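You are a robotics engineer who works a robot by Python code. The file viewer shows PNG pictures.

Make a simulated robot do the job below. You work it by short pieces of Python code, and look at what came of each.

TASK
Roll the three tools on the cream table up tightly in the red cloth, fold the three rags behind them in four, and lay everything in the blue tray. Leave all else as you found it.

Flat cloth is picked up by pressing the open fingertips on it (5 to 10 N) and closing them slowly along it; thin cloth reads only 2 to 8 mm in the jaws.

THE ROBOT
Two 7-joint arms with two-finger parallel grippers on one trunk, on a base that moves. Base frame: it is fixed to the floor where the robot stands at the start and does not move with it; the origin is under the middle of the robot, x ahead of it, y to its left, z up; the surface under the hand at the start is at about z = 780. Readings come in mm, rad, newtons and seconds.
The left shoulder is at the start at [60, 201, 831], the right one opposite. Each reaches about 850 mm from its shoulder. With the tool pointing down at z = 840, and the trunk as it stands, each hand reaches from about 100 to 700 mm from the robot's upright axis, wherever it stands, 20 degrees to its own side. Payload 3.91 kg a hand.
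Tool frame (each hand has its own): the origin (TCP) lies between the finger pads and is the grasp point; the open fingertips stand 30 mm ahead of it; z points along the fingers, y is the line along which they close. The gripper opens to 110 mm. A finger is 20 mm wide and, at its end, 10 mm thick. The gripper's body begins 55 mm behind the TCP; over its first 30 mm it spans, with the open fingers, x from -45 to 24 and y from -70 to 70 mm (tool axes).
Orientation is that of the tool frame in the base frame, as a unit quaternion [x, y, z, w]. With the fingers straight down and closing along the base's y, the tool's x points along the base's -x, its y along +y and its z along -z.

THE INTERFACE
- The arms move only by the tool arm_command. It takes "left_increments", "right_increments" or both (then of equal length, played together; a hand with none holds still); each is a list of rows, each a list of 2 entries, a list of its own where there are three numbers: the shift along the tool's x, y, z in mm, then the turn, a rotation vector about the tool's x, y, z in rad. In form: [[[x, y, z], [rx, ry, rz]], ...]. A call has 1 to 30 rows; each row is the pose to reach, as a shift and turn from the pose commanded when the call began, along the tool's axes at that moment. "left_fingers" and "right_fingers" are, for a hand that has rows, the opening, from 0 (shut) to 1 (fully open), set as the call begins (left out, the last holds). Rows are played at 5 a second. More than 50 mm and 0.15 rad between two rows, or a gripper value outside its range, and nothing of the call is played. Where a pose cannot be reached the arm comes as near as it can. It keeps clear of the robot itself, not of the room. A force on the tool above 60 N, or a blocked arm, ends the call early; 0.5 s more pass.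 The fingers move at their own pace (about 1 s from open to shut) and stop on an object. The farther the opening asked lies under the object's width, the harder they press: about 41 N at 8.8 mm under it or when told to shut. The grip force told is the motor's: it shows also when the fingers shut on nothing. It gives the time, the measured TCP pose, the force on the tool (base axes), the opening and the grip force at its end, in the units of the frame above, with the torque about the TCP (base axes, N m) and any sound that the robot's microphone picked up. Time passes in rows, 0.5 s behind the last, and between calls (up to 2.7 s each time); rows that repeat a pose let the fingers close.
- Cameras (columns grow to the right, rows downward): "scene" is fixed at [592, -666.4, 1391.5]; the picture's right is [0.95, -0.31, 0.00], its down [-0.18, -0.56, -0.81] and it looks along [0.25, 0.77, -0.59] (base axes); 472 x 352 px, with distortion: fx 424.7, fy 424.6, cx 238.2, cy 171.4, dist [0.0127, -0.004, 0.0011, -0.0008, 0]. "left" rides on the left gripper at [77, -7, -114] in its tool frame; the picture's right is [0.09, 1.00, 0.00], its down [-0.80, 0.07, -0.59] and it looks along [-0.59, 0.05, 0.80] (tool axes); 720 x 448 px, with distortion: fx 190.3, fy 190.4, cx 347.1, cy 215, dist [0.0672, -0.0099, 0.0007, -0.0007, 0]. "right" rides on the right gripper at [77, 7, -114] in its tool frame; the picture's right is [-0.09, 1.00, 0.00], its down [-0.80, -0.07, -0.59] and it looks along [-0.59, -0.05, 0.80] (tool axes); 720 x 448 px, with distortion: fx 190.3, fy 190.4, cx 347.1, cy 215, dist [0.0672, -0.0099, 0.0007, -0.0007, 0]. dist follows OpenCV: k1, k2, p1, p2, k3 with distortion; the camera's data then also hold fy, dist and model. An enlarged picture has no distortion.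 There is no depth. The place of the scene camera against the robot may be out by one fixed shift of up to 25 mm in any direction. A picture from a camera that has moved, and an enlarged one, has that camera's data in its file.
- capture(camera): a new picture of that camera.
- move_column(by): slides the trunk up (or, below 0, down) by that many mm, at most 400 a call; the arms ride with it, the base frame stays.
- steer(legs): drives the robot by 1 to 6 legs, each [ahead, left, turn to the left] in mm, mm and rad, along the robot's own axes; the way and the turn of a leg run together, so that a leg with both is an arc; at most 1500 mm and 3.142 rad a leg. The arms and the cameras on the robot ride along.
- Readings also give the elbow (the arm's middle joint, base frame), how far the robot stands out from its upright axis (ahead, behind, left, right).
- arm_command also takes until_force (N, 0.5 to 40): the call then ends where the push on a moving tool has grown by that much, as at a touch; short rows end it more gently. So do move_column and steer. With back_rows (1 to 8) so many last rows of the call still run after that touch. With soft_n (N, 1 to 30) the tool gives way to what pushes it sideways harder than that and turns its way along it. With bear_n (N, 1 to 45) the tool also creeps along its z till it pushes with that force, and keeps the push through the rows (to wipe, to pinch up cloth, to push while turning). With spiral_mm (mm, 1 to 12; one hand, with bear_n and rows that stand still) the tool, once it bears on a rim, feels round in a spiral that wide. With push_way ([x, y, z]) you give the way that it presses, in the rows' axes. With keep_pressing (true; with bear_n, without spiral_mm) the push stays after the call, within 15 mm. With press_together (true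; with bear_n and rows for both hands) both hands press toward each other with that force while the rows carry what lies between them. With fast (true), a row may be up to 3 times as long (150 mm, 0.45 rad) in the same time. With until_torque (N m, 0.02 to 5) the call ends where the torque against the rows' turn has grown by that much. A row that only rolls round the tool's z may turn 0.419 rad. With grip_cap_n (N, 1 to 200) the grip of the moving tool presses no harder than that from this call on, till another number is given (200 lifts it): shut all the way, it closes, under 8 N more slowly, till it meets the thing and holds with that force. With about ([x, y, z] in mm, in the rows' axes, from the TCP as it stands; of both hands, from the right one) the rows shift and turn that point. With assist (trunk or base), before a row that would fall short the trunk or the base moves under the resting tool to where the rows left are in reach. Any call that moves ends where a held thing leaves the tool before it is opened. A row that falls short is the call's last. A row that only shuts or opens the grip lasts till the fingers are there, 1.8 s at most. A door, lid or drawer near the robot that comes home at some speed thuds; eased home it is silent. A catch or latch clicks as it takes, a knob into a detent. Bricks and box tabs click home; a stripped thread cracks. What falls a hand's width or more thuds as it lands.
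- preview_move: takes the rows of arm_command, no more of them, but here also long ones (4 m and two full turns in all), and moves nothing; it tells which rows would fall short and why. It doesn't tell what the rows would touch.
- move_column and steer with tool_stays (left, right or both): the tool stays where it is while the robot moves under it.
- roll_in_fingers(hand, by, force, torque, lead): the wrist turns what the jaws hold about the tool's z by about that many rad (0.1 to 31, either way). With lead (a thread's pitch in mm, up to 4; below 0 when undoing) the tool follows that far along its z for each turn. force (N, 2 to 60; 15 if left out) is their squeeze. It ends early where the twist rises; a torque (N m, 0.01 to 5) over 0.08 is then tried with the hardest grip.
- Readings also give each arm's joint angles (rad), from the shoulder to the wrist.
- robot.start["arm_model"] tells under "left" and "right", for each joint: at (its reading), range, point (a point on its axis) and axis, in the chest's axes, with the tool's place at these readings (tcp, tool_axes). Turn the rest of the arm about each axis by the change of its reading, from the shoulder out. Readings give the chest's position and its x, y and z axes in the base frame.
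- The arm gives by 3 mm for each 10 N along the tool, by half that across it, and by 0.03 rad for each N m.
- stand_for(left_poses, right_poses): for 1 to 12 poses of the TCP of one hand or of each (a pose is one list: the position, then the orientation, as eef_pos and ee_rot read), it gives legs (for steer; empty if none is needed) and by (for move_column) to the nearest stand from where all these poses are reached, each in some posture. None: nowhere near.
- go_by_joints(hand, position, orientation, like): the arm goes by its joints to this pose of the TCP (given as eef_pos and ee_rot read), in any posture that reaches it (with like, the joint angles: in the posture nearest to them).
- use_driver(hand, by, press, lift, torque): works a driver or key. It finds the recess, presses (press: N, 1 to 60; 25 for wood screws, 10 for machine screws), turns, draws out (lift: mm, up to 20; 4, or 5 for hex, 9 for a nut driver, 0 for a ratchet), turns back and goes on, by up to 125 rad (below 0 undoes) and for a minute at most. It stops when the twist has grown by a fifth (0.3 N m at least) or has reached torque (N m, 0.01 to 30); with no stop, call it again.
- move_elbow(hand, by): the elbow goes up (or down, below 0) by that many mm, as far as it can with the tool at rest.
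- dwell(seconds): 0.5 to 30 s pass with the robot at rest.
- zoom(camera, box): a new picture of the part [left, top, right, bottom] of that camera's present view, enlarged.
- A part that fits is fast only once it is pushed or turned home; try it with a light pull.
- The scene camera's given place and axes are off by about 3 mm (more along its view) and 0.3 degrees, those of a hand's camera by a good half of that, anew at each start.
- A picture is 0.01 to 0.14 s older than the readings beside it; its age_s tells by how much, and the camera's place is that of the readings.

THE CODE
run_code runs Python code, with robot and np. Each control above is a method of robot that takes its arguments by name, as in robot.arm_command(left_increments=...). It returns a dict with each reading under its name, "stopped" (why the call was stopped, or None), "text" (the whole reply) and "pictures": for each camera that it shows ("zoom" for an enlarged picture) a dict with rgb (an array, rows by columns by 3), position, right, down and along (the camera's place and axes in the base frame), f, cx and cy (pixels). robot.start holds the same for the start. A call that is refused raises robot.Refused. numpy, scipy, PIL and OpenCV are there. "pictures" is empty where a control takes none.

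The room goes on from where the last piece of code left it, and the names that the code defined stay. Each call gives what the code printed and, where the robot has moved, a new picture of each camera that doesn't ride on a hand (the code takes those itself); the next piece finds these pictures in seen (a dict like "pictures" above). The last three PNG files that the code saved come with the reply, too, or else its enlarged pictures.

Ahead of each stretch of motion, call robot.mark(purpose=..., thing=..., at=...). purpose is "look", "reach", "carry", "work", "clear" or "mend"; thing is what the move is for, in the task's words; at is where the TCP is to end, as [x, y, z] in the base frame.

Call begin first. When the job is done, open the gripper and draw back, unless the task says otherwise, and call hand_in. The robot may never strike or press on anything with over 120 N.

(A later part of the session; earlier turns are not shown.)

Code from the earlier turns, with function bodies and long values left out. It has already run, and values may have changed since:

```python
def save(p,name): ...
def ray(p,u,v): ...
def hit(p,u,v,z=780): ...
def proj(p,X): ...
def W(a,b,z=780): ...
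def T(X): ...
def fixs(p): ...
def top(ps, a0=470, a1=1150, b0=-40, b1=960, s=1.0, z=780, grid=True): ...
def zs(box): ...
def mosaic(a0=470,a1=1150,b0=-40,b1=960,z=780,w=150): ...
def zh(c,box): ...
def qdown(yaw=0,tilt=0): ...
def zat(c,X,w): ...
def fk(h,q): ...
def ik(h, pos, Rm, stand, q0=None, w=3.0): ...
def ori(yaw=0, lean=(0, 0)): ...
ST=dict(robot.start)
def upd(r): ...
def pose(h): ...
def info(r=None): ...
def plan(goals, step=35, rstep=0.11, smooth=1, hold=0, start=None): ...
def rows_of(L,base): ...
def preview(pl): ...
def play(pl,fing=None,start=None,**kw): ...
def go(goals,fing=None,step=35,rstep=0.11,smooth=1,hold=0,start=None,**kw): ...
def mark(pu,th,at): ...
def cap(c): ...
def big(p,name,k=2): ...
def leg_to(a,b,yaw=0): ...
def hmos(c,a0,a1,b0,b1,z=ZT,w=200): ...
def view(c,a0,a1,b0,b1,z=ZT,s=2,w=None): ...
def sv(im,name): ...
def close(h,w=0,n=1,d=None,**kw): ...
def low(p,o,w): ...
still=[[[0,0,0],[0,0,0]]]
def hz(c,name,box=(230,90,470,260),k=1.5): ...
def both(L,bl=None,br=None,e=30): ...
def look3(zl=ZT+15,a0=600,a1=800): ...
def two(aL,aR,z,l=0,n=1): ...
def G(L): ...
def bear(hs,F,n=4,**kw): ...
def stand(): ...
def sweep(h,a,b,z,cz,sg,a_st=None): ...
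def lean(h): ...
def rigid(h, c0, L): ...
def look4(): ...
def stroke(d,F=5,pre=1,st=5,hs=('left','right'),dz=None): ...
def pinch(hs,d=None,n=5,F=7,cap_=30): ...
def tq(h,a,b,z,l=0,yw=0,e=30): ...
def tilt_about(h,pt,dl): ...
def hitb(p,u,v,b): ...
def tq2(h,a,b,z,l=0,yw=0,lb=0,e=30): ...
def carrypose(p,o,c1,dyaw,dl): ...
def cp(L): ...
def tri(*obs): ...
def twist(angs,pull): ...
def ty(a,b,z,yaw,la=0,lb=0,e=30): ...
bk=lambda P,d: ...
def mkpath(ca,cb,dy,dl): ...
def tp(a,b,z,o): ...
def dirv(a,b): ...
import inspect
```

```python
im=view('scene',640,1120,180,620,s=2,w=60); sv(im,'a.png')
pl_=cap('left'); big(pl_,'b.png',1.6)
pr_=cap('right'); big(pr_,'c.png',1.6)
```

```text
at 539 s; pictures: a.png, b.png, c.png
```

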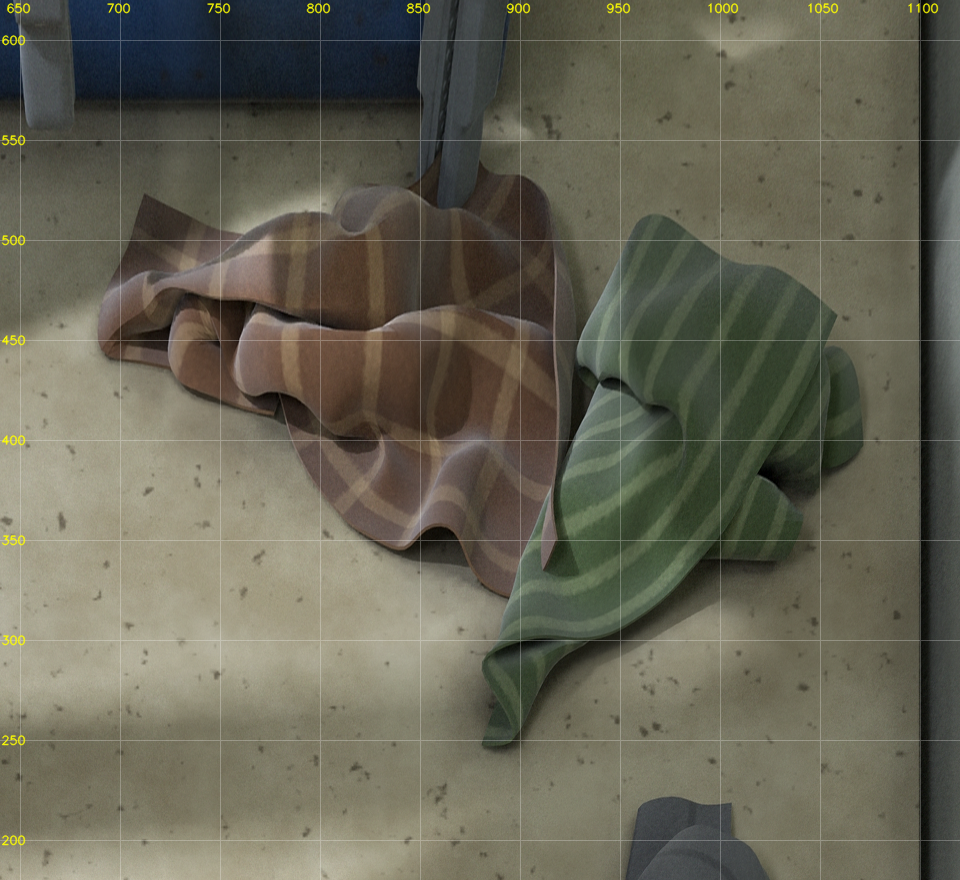

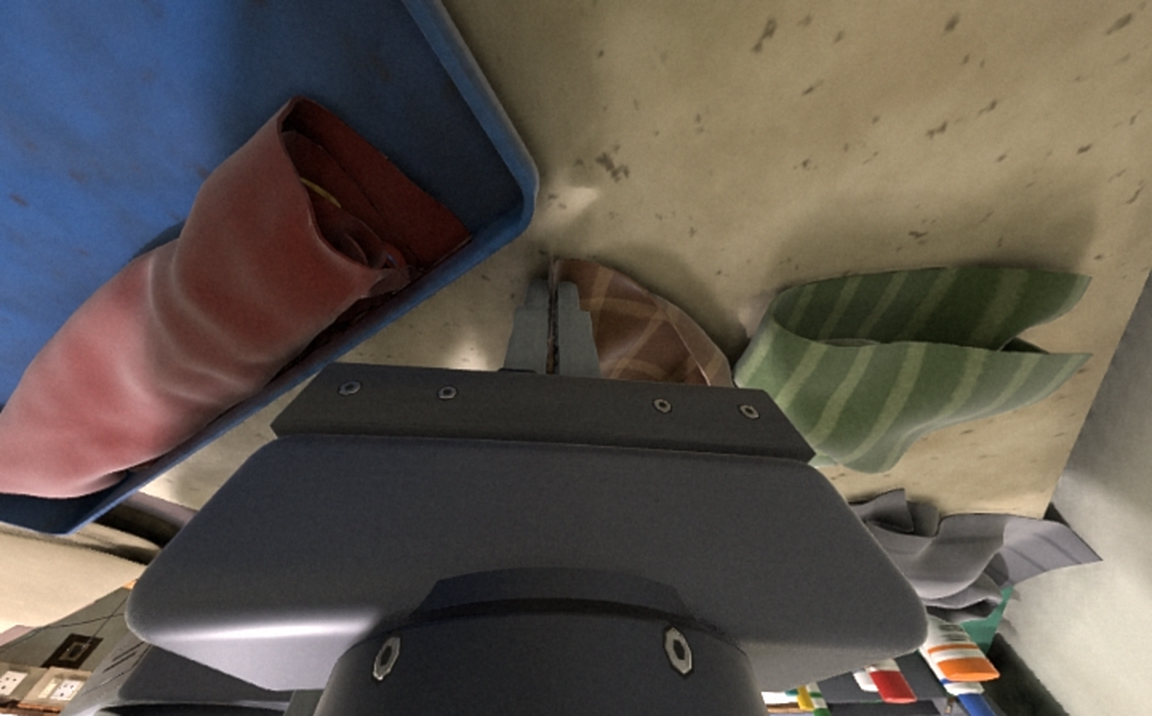

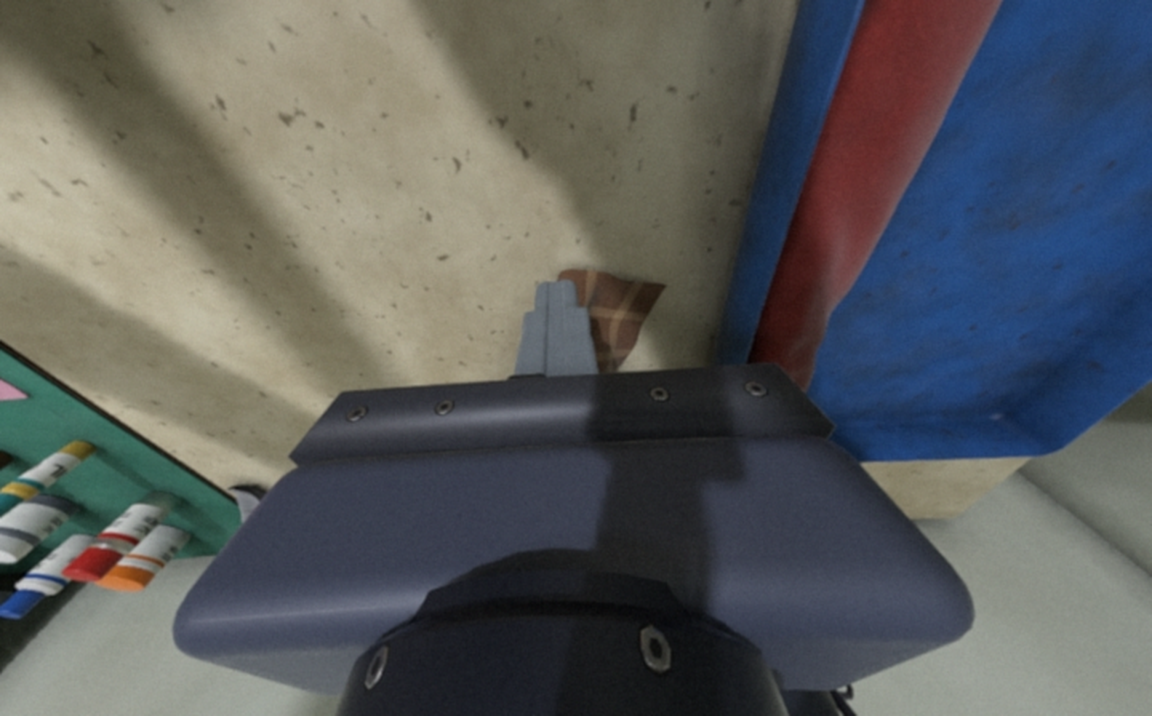

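```python
mark('reach','second corner of the brown rag',ty(717,502,45,-0.49)[0])
g={'left':[ty(872,526,40,-2.24),ty(903,528,90,-2.24)],'right':[ty(690,465,70,-0.2),ty(715,498,48,-0.49)]}
pl=plan(g,step=28); r=preview(pl)
if 'every row' in r['text']:
    play(pl,fing={'right':46}); info()
    im=view('scene',640,1120,180,620,s=2,w=60); sv(im,'a.png')
    pr_=cap('right'); big(pr_,'c.png',1.6)
    im=view('right',660,780,440,560,s=6); sv(im,'b.png')
```

```text
preview: every row is in reach
["left joints allow a turn about the tool's z of: [0.873, -4.887]", "right joints allow a turn about the tool's z of: [1.745, -4.712]", 'stops so far: 1']
t=540.9 stop=None
 left: [902.3 527.8 896.6] z[-0.01  0.   -1.  ] x[ 0.62  0.78 -0.  ] F[-0.2 -0.1 -0.3] w=2.5 g=23.9 q=[ 0.12  1.11  0.26  0.73 -0.6   1.36 -2.23]
 right: [715.1 498.3 858.2] z[ 0. -0. -1.] x[-0.88  0.47 -0.  ] F[-0.2 -1.7 -1.4] w=45.6 g=0.2 q=[-0.84  1.43 -0.12  0.75 -0.13  1.22  1.48]
at 541 s; pictures: scene, a.png, c.png, b.png
```

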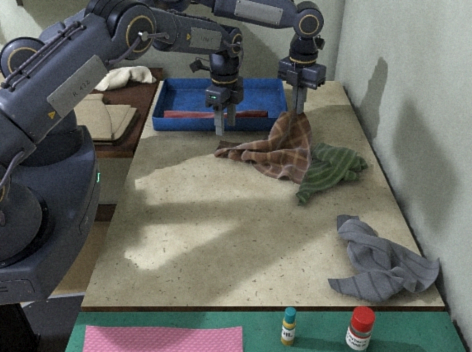

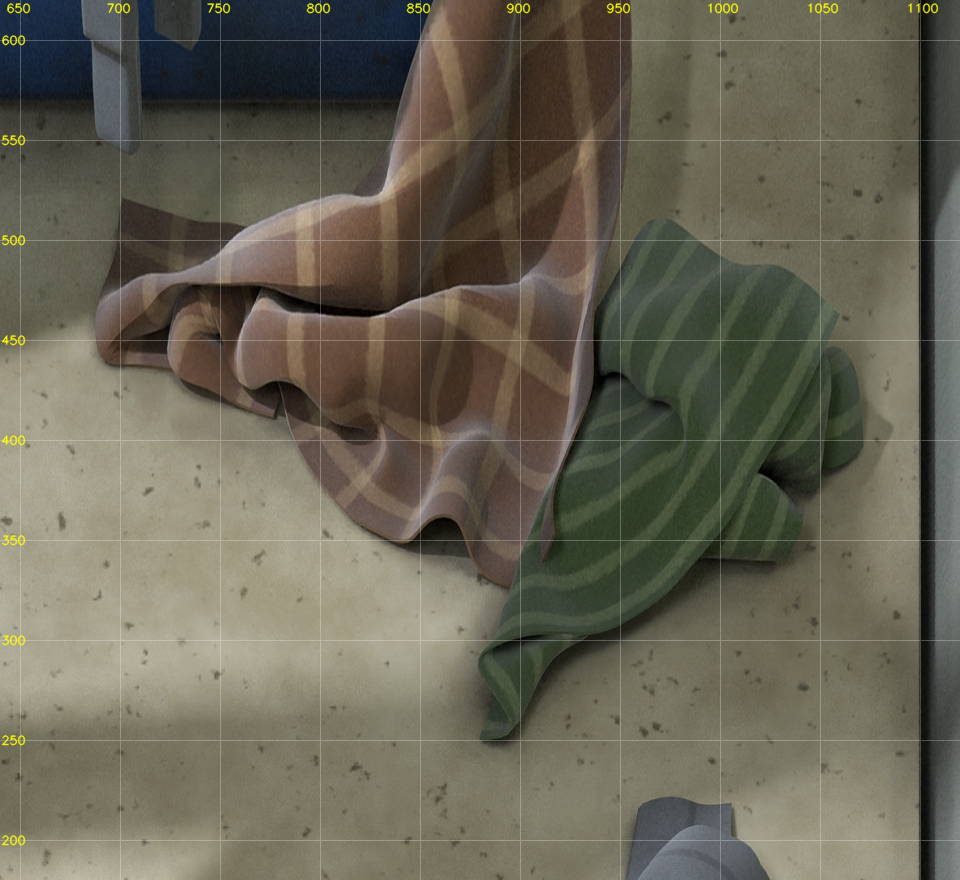

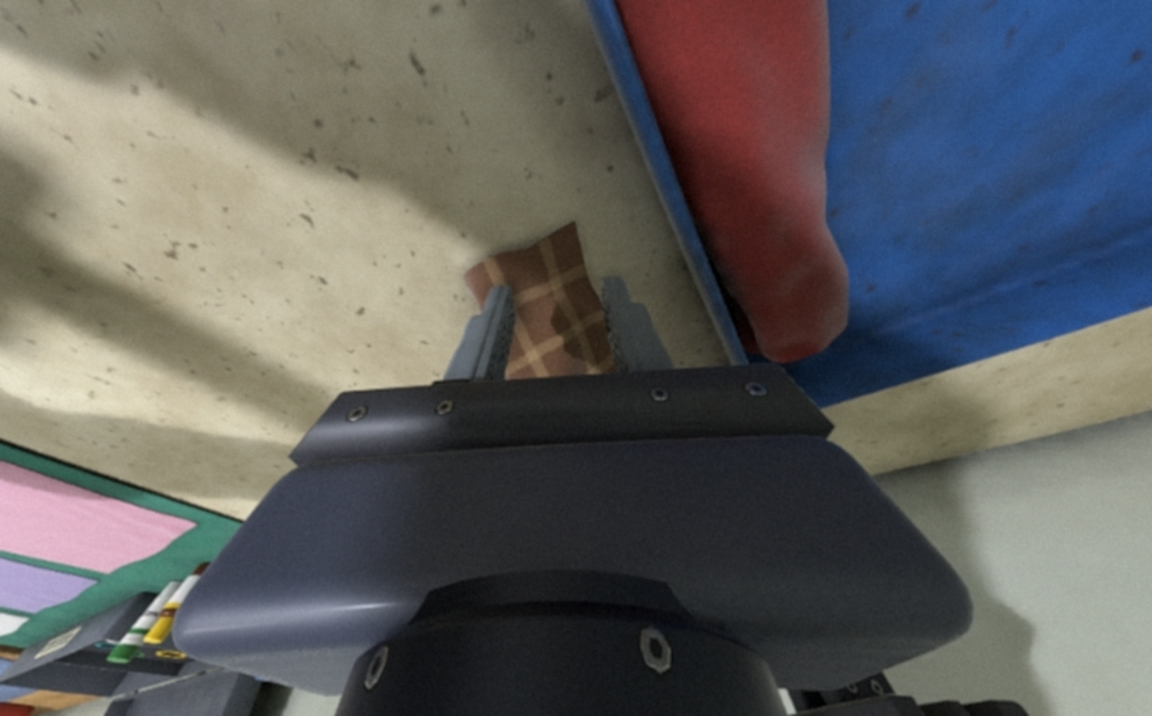

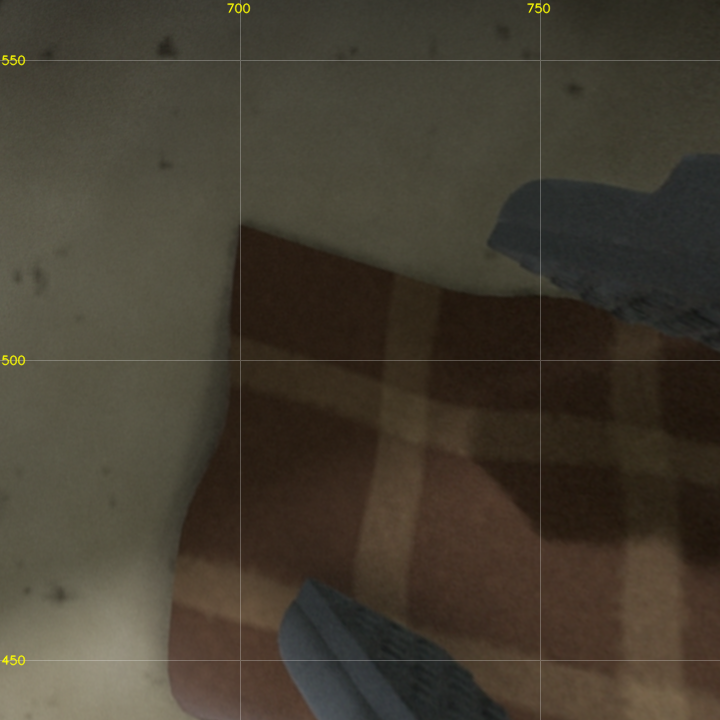

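```python
P=ty(709,501,5,-0.31)
mark('reach','second corner of the brown rag',P[0])
pl=plan({'right':[ty(710,501,25,-0.34),P]},step=18); r=preview(pl)
if 'every row' in r['text']:
    play(pl); bear(['right'],7,n=4); info()
    r=upd(robot.arm_command(right_increments=still*2,right_fingers=30/110,bear_n=7))
    pinch(['right'],n=5); info()
    im=view('scene',640,1120,180,620,s=2,w=60); sv(im,'a.png')
    z=zh('right',[250,100,450,250]); big(z,'c.png',1.5)
```

```text
preview: every row is in reach
["right joints allow a turn about the tool's z of: [1.92, -4.538]", 'stops so far: 1']
t=543.4 stop=None
 left: [902.2 527.9 896.3] z[-0.01  0.   -1.  ] x[ 0.62  0.78 -0.  ] F[-0.1 -0.  -0.1] w=2.5 g=23.9 q=[ 0.12  1.11  0.26  0.72 -0.6   1.36 -2.23]
 right: [708.8 501.1 811.7] z[-0. -0. -1.] x[-0.95  0.3   0.  ] F[-0.9 -0.3  9.3] w=45.6 g=0.0 q=[-0.83  1.5  -0.09  0.75 -0.16  1.15  1.32]
t=547.0 stop=None
 left: [902.2 527.9 896.4] z[-0.01  0.   -1.  ] x[ 0.62  0.78 -0.  ] F[ 0.  -0.1 -0.4] w=2.5 g=23.9 q=[ 0.12  1.11  0.26  0.72 -0.6   1.36 -2.23]
 right: [709.6 501.1 811.7] z[-0. -0. -1.] x[-0.95  0.3   0.  ] F[-0.5 -0.4  6.6] w=2.7 g=25.0 q=[-0.83  1.5  -0.1   0.75 -0.16  1.14  1.32]
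Traceback (most recent call last):
  File "code174", line 9, in <module>
    im=view('scene',640,1120,180,620,s=2,w=60); sv(im,'a.png')
  File "code12", line 13, in view
    ps=mosaic(a0,a1,b0,b1,z,w or 120) if c=='scene' else hmos(c,a0,a1,b0,b1,z,w or 200)
       ~~~~~~^^^^^^^^^^^^^^^^^^^^^^^^
  File "code3", line 36, in mosaic
    c=np.array([W(a,b,z) for a in(a0,a1) for b in (b0,b1)]); uv=proj(fixs(P['scene']),c)
                                                                          ~^^^^^^^^^
TypeError: tuple indices must be integers or slices, not str
at 547 s; pictures: scene
```

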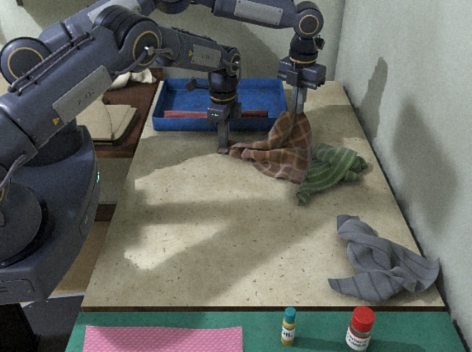

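```python
P=robot.start['pictures']
im=view('scene',640,1120,180,620,s=2,w=60); sv(im,'a.png')
z=zh('right',[250,100,450,250]); big(z,'c.png',1.5)
```

```text
at 547 s; pictures: a.png, c.png
```

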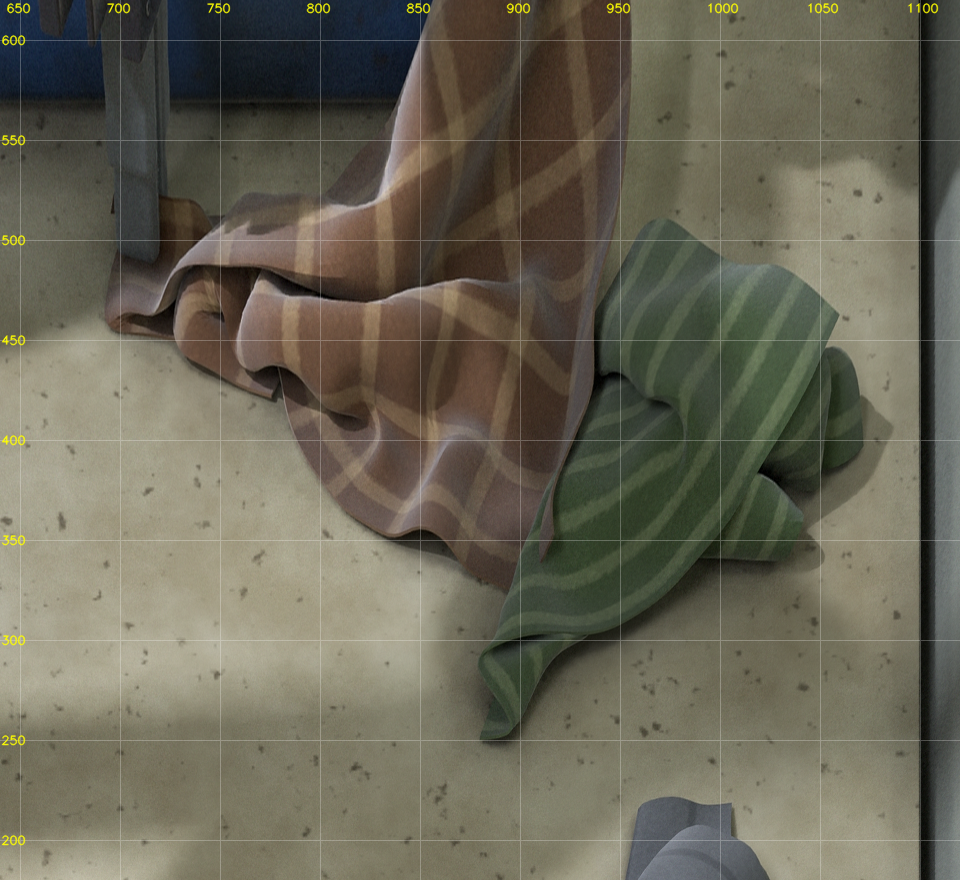

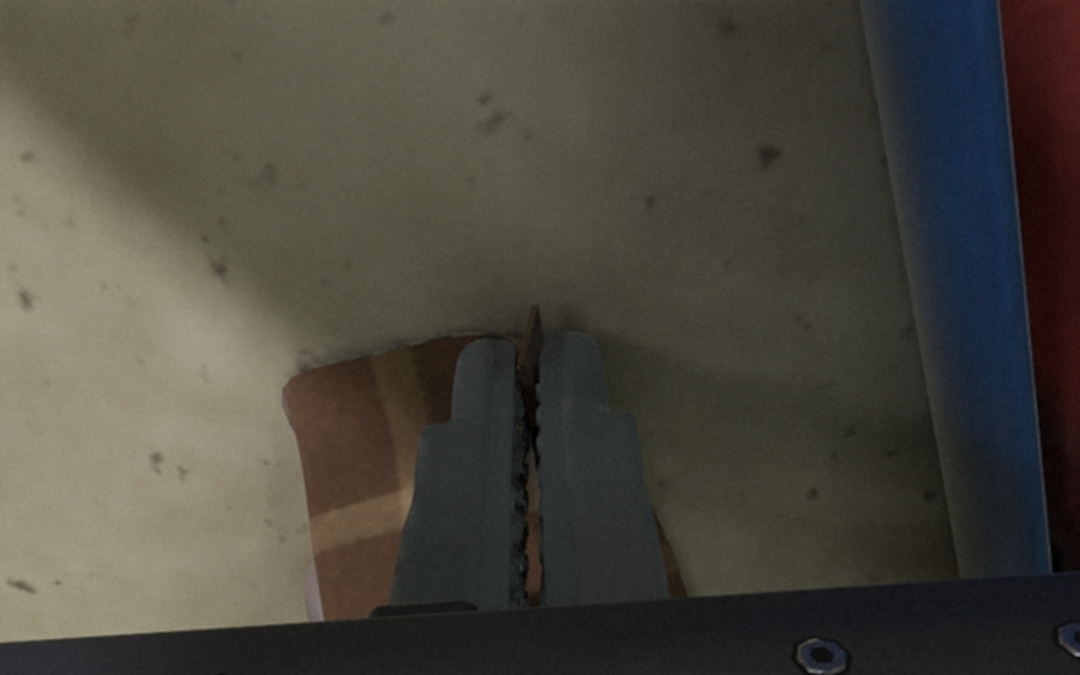

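```python
g={'left':[ty(880,528,150,-2.3),ty(835,520,215,-2.3),ty(785,505,265,-2.15)],'right':[ty(695,490,70,-0.1),ty(660,440,170,0.35),ty(635,360,255,0.8)]}
mark('work','brown rag: lift it by two corners',g['right'][-1][0])
pl=plan(g,step=26); r=preview(pl)
if 'every row' in r['text']:
    play(pl); info()
    z=zs([150,40,400,230]); big(z,'a.png',2)
```

```text
preview: every row is in reach
["left joints allow a turn about the tool's z of: [1.047, -5.585]", "right joints allow a turn about the tool's z of: [3.665, -3.665]", 'stops so far: 1']
t=550.5 stop=None
 left: [ 784.6  505.1 1074.6] z[ 0. -0. -1.] x[ 0.55  0.84 -0.  ] F[ 0.1  0.  -0.6] w=2.5 g=23.8 q=[ 0.08  0.56  0.29  1.18 -0.5   1.49 -2.03]
 right: [ 634.4  359.  1060. ] z[ 0.  0. -1.] x[-0.7  -0.72 -0.01] F[1.4 2.3 0.7] w=2.7 g=25.5 q=[-0.78  0.7   0.15  1.4  -0.32  1.34  0.34]
at 551 s; pictures: scene, a.png
```

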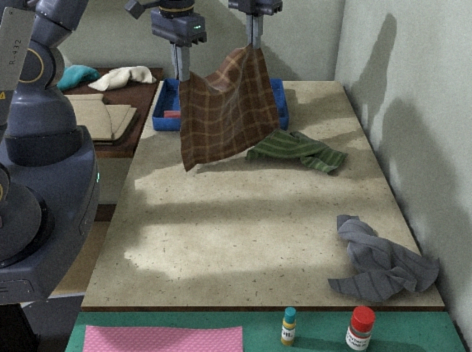

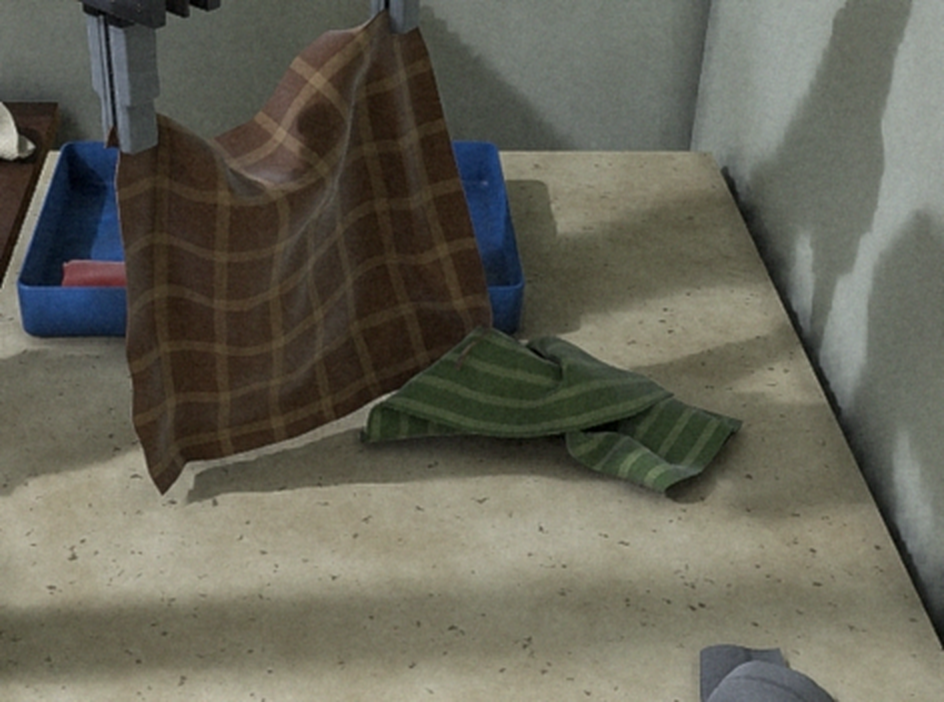

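```python
z=zs([240,105,320,165]); big(z,'a.png',2.2)
pl_=cap('left'); big(pl_,'b.png',1.6)
pr_=cap('right'); big(pr_,'c.png',1.6)
```

```text
at 552 s; pictures: a.png, b.png, c.png
```

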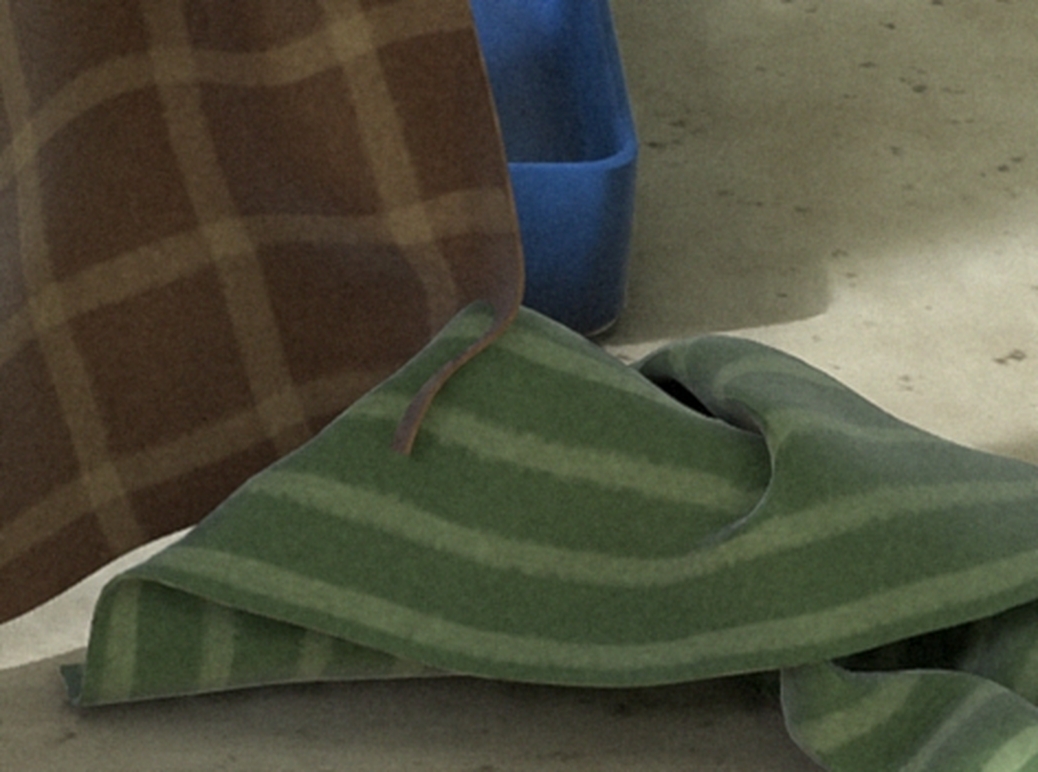

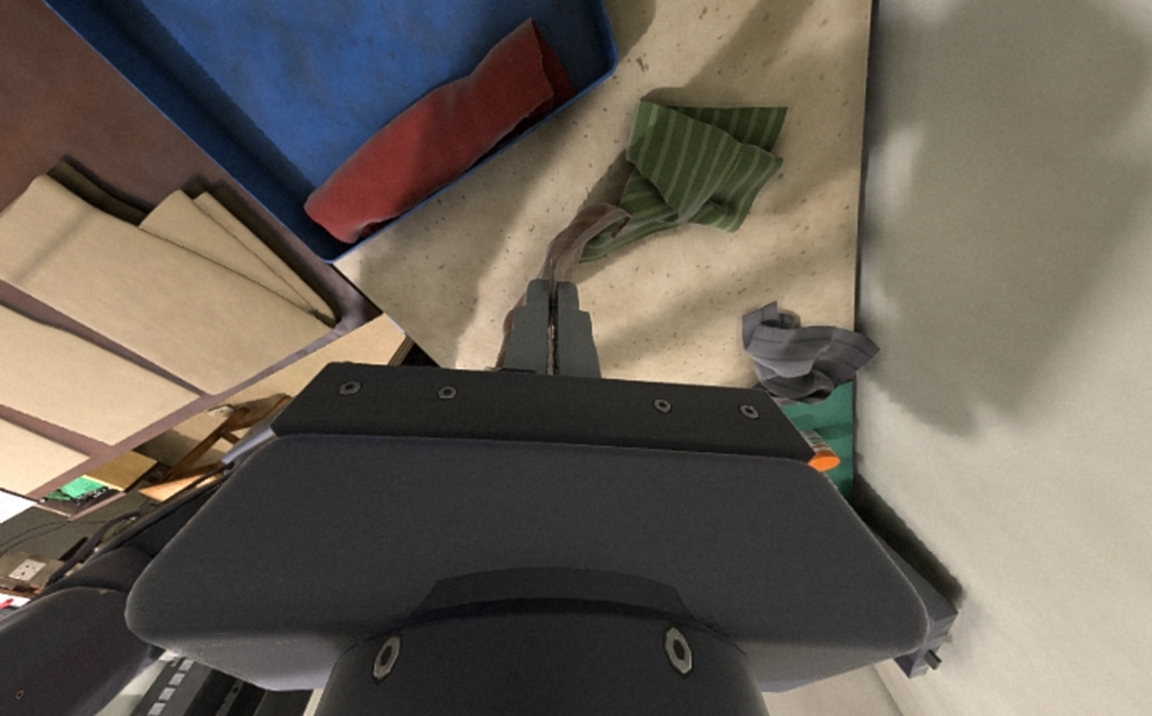

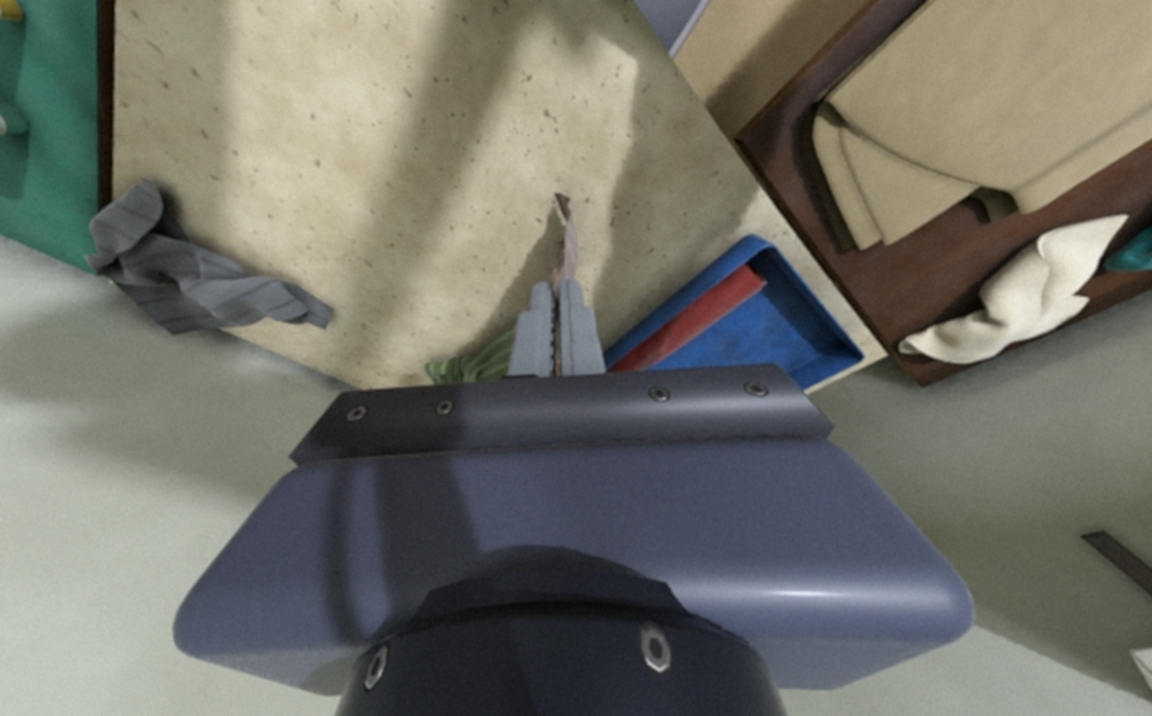

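```python
g={'left':[ty(790,490,330,-2.15),ty(790,470,390,-2.1)],'right':[ty(640,335,320,0.85),ty(650,305,380,0.95)]}
mark('mend','brown rag: free it from the green rag',g['right'][-1][0])
pl=plan(g,step=30); r=preview(pl)
if 'every row' in r['text']:
    play(pl); info()
    z=zs([150,10,400,200]); big(z,'a.png',2)
    z=zs([235,80,335,155]); big(z,'b.png',2)
```

```text
preview: every row is in reach
["left joints allow a turn about the tool's z of: [1.047, -5.236]", "right joints allow a turn about the tool's z of: [3.142, -3.316]", 'stops so far: 1']
t=554.8 stop=None
 left: [ 789.9  469.7 1199.7] z[ 0.  0. -1.] x[0.51 0.86 0.01] F[-0.2  0.  -0.6] w=2.5 g=24.1 q=[-0.13  0.62  0.3   0.75 -0.53  1.88 -1.99]
 right: [ 649.8  305.5 1190.3] z[-0.01 -0.   -1.  ] x[-0.58 -0.81  0.  ] F[1.5 2.8 0.7] w=2.7 g=25.3 q=[-0.74  0.56  0.18  1.14 -0.31  1.72  0.08]
at 555 s; pictures: scene, a.png, b.png
```

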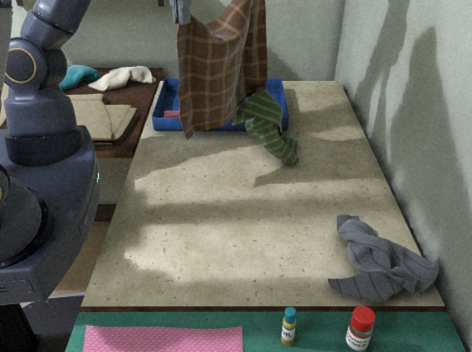

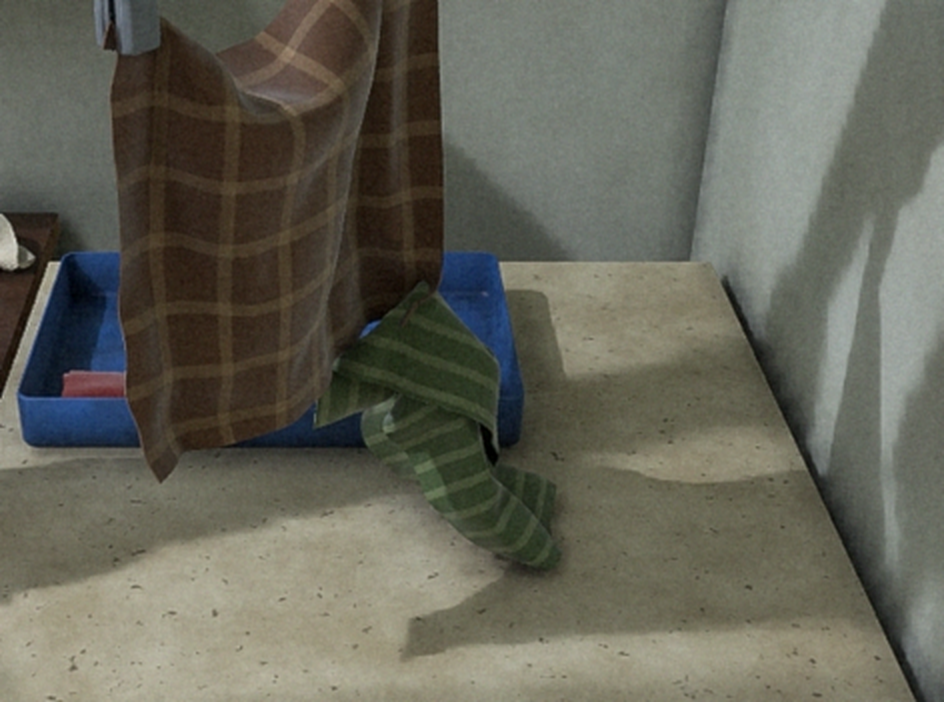

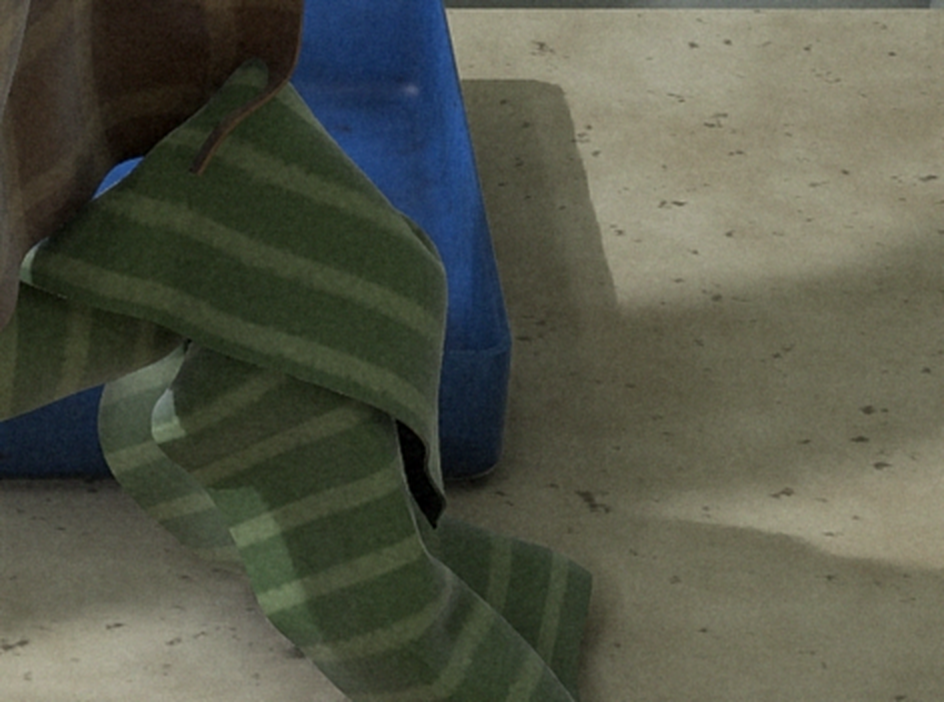

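```python
z=zs([150,10,400,200]); print(z['rgb'].shape)
print('C4',hitb(z,165/2,482/2,298), 'tip',hitb(z,125/2,50/2,305))
bl,br=335,92
g={'left':[tq2('left',835,420,350,0.2,-0.3),tq('left',850,bl+10,285,0.4),tq('left',770,bl,205,0.45),tq('left',660,bl,85,0.4),tq('left',600,bl,30,0.3),tq('left',555,bl,12,0.25)],
   'right':[tq2('right',760,205,345,0.2,-0.3),tq('right',850,br+10,285,0.4),tq('right',770,br,205,0.45),tq('right',660,br,85,0.4),tq('right',600,br,30,0.3),tq('right',555,br,8,0.25)]}
pl=plan(g,step=26); r=preview(pl); print(len(pl['left']))
print([round(np.linalg.norm((a[0]+30*a[1].apply([0,0,1]))-(b[0]+30*b[1].apply([0,0,1])))) for a,b in zip(pl['left'],pl['right'])])
print(ST['left_elbow'] if 'left_elbow' in ST else [k for k in ST])
```

```text
(351, 472, 3)
C4 [652.86612979 298.         919.89065863] tip [ 648.38596345  305.         1159.19588517]
preview: every row is in reach
32
[216, 216, 217, 218, 221, 224, 227, 228, 230, 232, 235, 239, 242, 243, 243, 243, 243, 243, 243, 243, 243, 243, 243, 243, 243, 243, 243, 243, 243, 243, 243, 243]
[622.0, 328.0, 1308.0]
at 555 s; pictures: scene, 1628_zoom.png
```

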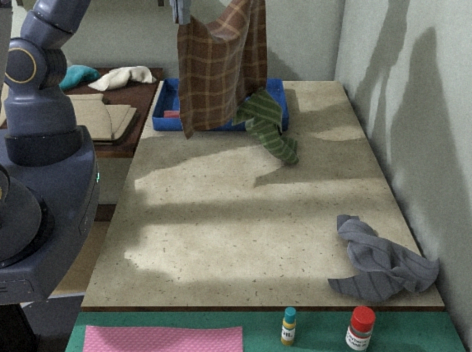

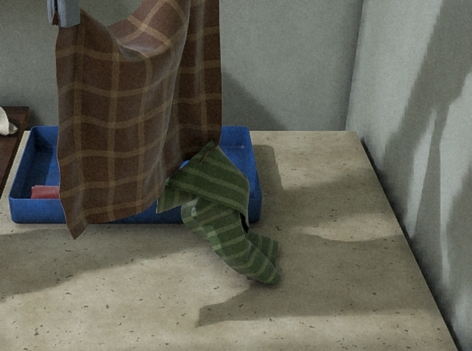

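```python
g1={h:v[:2] for h,v in g.items()}
mark('mend','brown rag: lay it flat to free it from the green rag',g['right'][-1][0])
pl=plan(g1,step=26); play(pl); info()
z=zs([190,40,420,240]); big(z,'a.png',2)
pl_=cap('left'); big(pl_,'b.png',1.4)
```

```text
["left joints allow a turn about the tool's z of: [2.094, -5.061]", "right joints allow a turn about the tool's z of: [5.061, -2.269]", 'stops so far: 1']
t=559.2 stop=None
 left: [ 838.6  345.  1093.4] z[ 0.38 -0.   -0.92] x[-0.  1. -0.] F[-0.4  0.2 -0.1] w=2.5 g=24.0 q=[-0.29  0.57  0.19  1.32 -0.61  1.08 -1.07]
 right: [ 838.9  101.1 1093.4] z[ 0.39 -0.   -0.92] x[-0. -1.  0.] F[2.7 5.1 2.1] w=2.7 g=25.7 q=[-0.21  0.4   0.12  1.5  -0.62  1.04 -0.94]
at 559 s; pictures: scene, a.png, b.png
```

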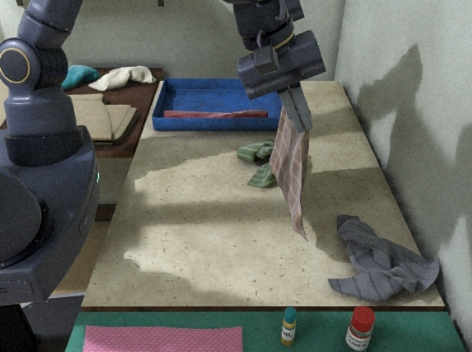

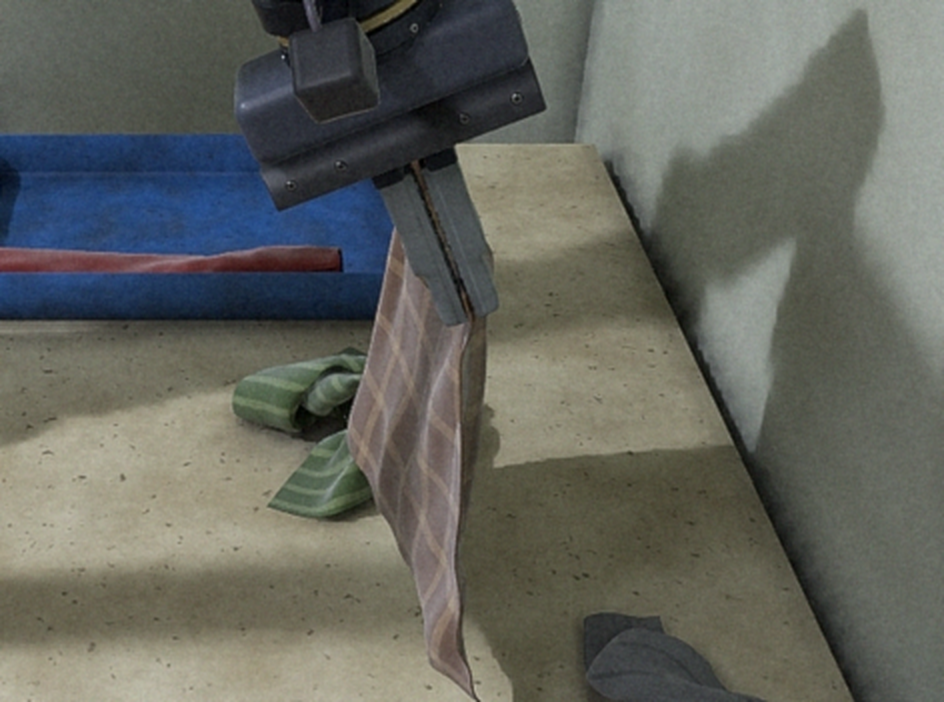

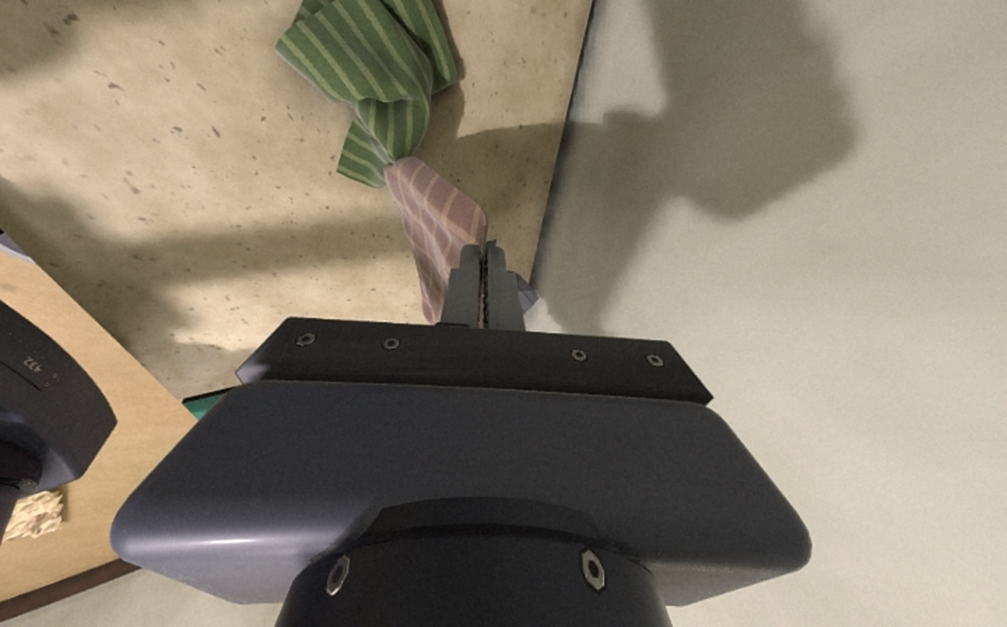

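```python
g2={h:v[2:] for h,v in g.items()}
g2['left'][-1]=tq('left',550,bl,6,0.25); g2['right'][-1]=tq('right',550,br,6,0.25)
pl=plan(g2,step=26); r=preview(pl)
if 'every row' in r['text']:
    play(pl); info()
    im=view('scene',490,970,20,520,s=2,w=70); sv(im,'a.png')
    pl_=cap('left'); big(pl_,'b.png',1.4)
```

```text
preview: right hand would fall short: row 21 (row 21: the arm would meet the robot's body; short by 7.0 mm and 0.0 rad; the last pose is in reach with the trunk moved by -50.0 mm; with assist the robot looks for a place from which the rows are in reach)
at 559 s; pictures: scene
```

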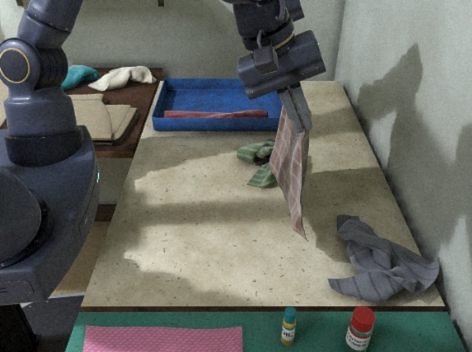

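```python
g2['left'][-2]=tq('left',605,bl,32,0.28); g2['right'][-2]=tq('right',605,br,32,0.28)
g2['left'][-1]=tq('left',562,bl,6,0.15); g2['right'][-1]=tq('right',562,br,6,0.15)
pl=plan(g2,step=26); r=preview(pl)
if 'every row' in r['text']:
    play(pl); info()
    im=view('scene',490,970,20,520,s=2,w=70); sv(im,'a.png')
    pl_=cap('left'); big(pl_,'b.png',1.4)
```

```text
preview: every row is in reach
["left joints allow a turn about the tool's z of: [4.538, -6.283]", "right joints allow a turn about the tool's z of: [2.443, -4.712]", 'stops so far: 1']
t=563.8 stop=None
 left: [557.9 333.8 815.4] z[ 0.15  0.   -0.99] x[-0.  1.  0.] F[ 0.1  0.  -0.3] w=2.5 g=24.0 q=[-0.57  0.72 -0.18  2.42 -1.55  0.25  0.26]
 right: [556.9  91.5 817.1] z[ 0.14 -0.   -0.99] x[ 0.01 -1.    0.  ] F[2.4 4.7 2.3] w=2.7 g=25.2 q=[-0.35  0.64 -0.07  2.56 -1.81  0.36  0.64]
at 564 s; pictures: scene, a.png, b.png
```

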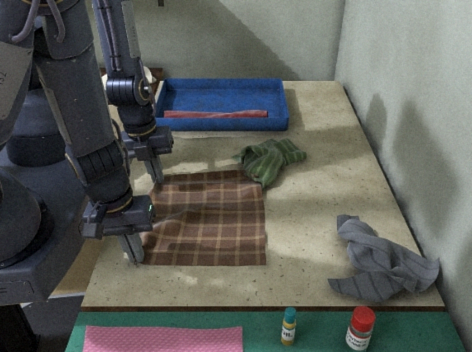

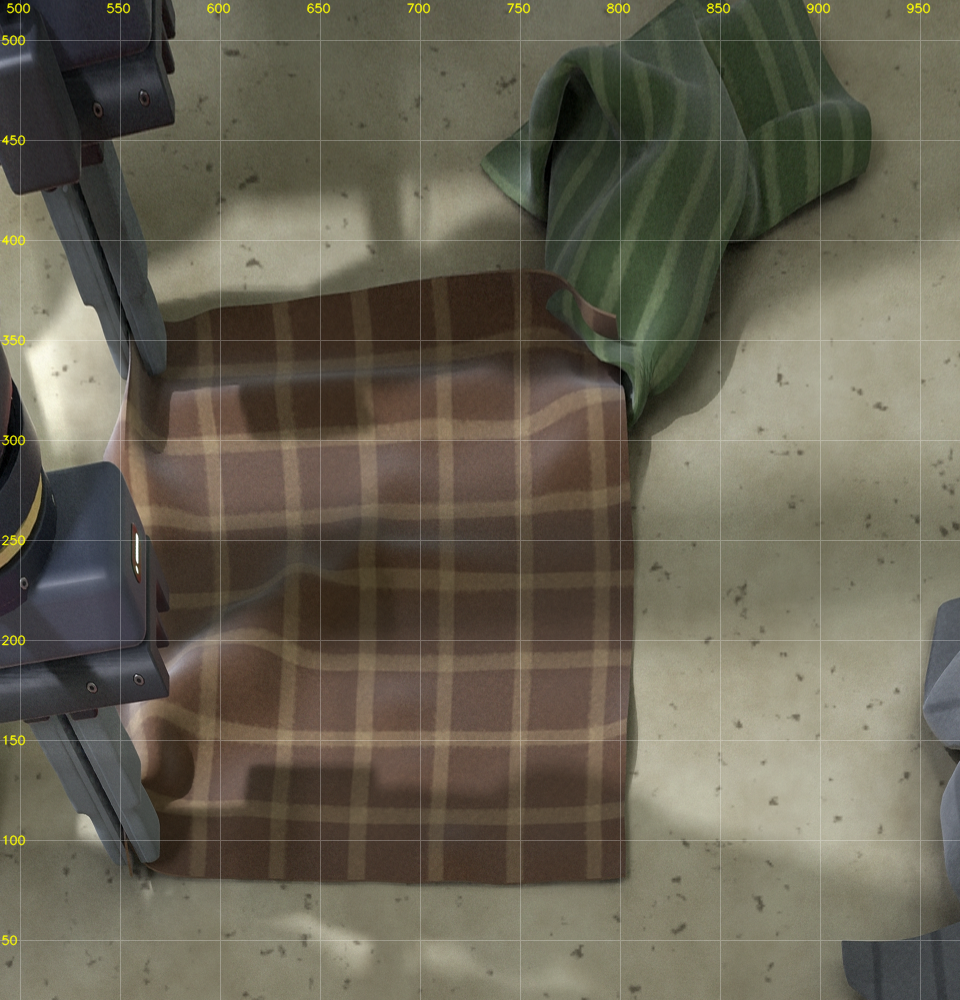

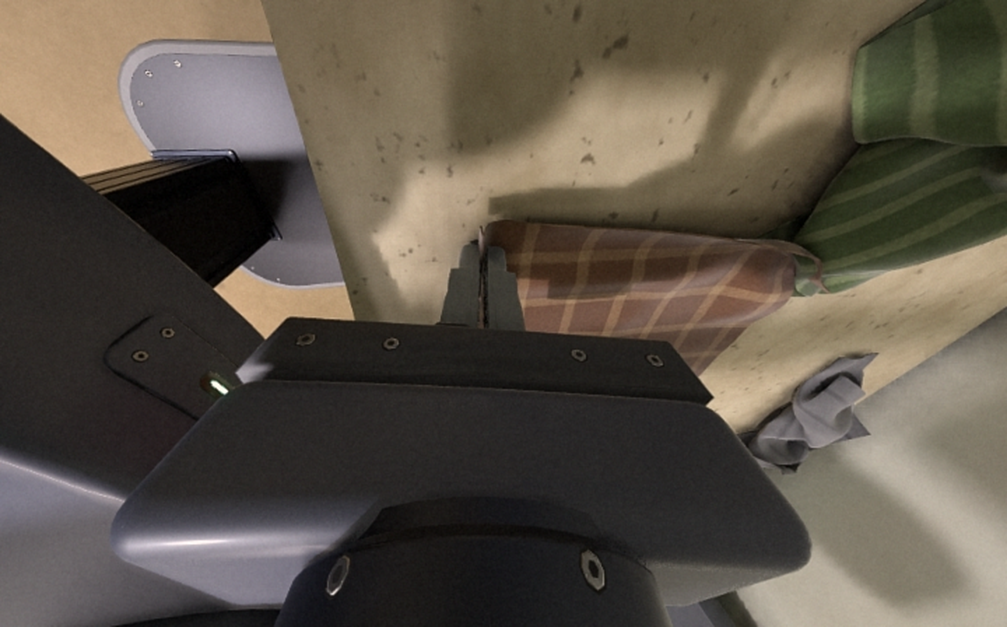

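```python
zS=zs([230,135,310,195]); big(zS,'a.png',2.2)
zL=zh('left',[520,60,720,240]); big(zL,'b.png',1.6); print(zL['rgb'].shape)
```

```text
(450, 720, 3)
at 564 s; pictures: a.png, b.png
```

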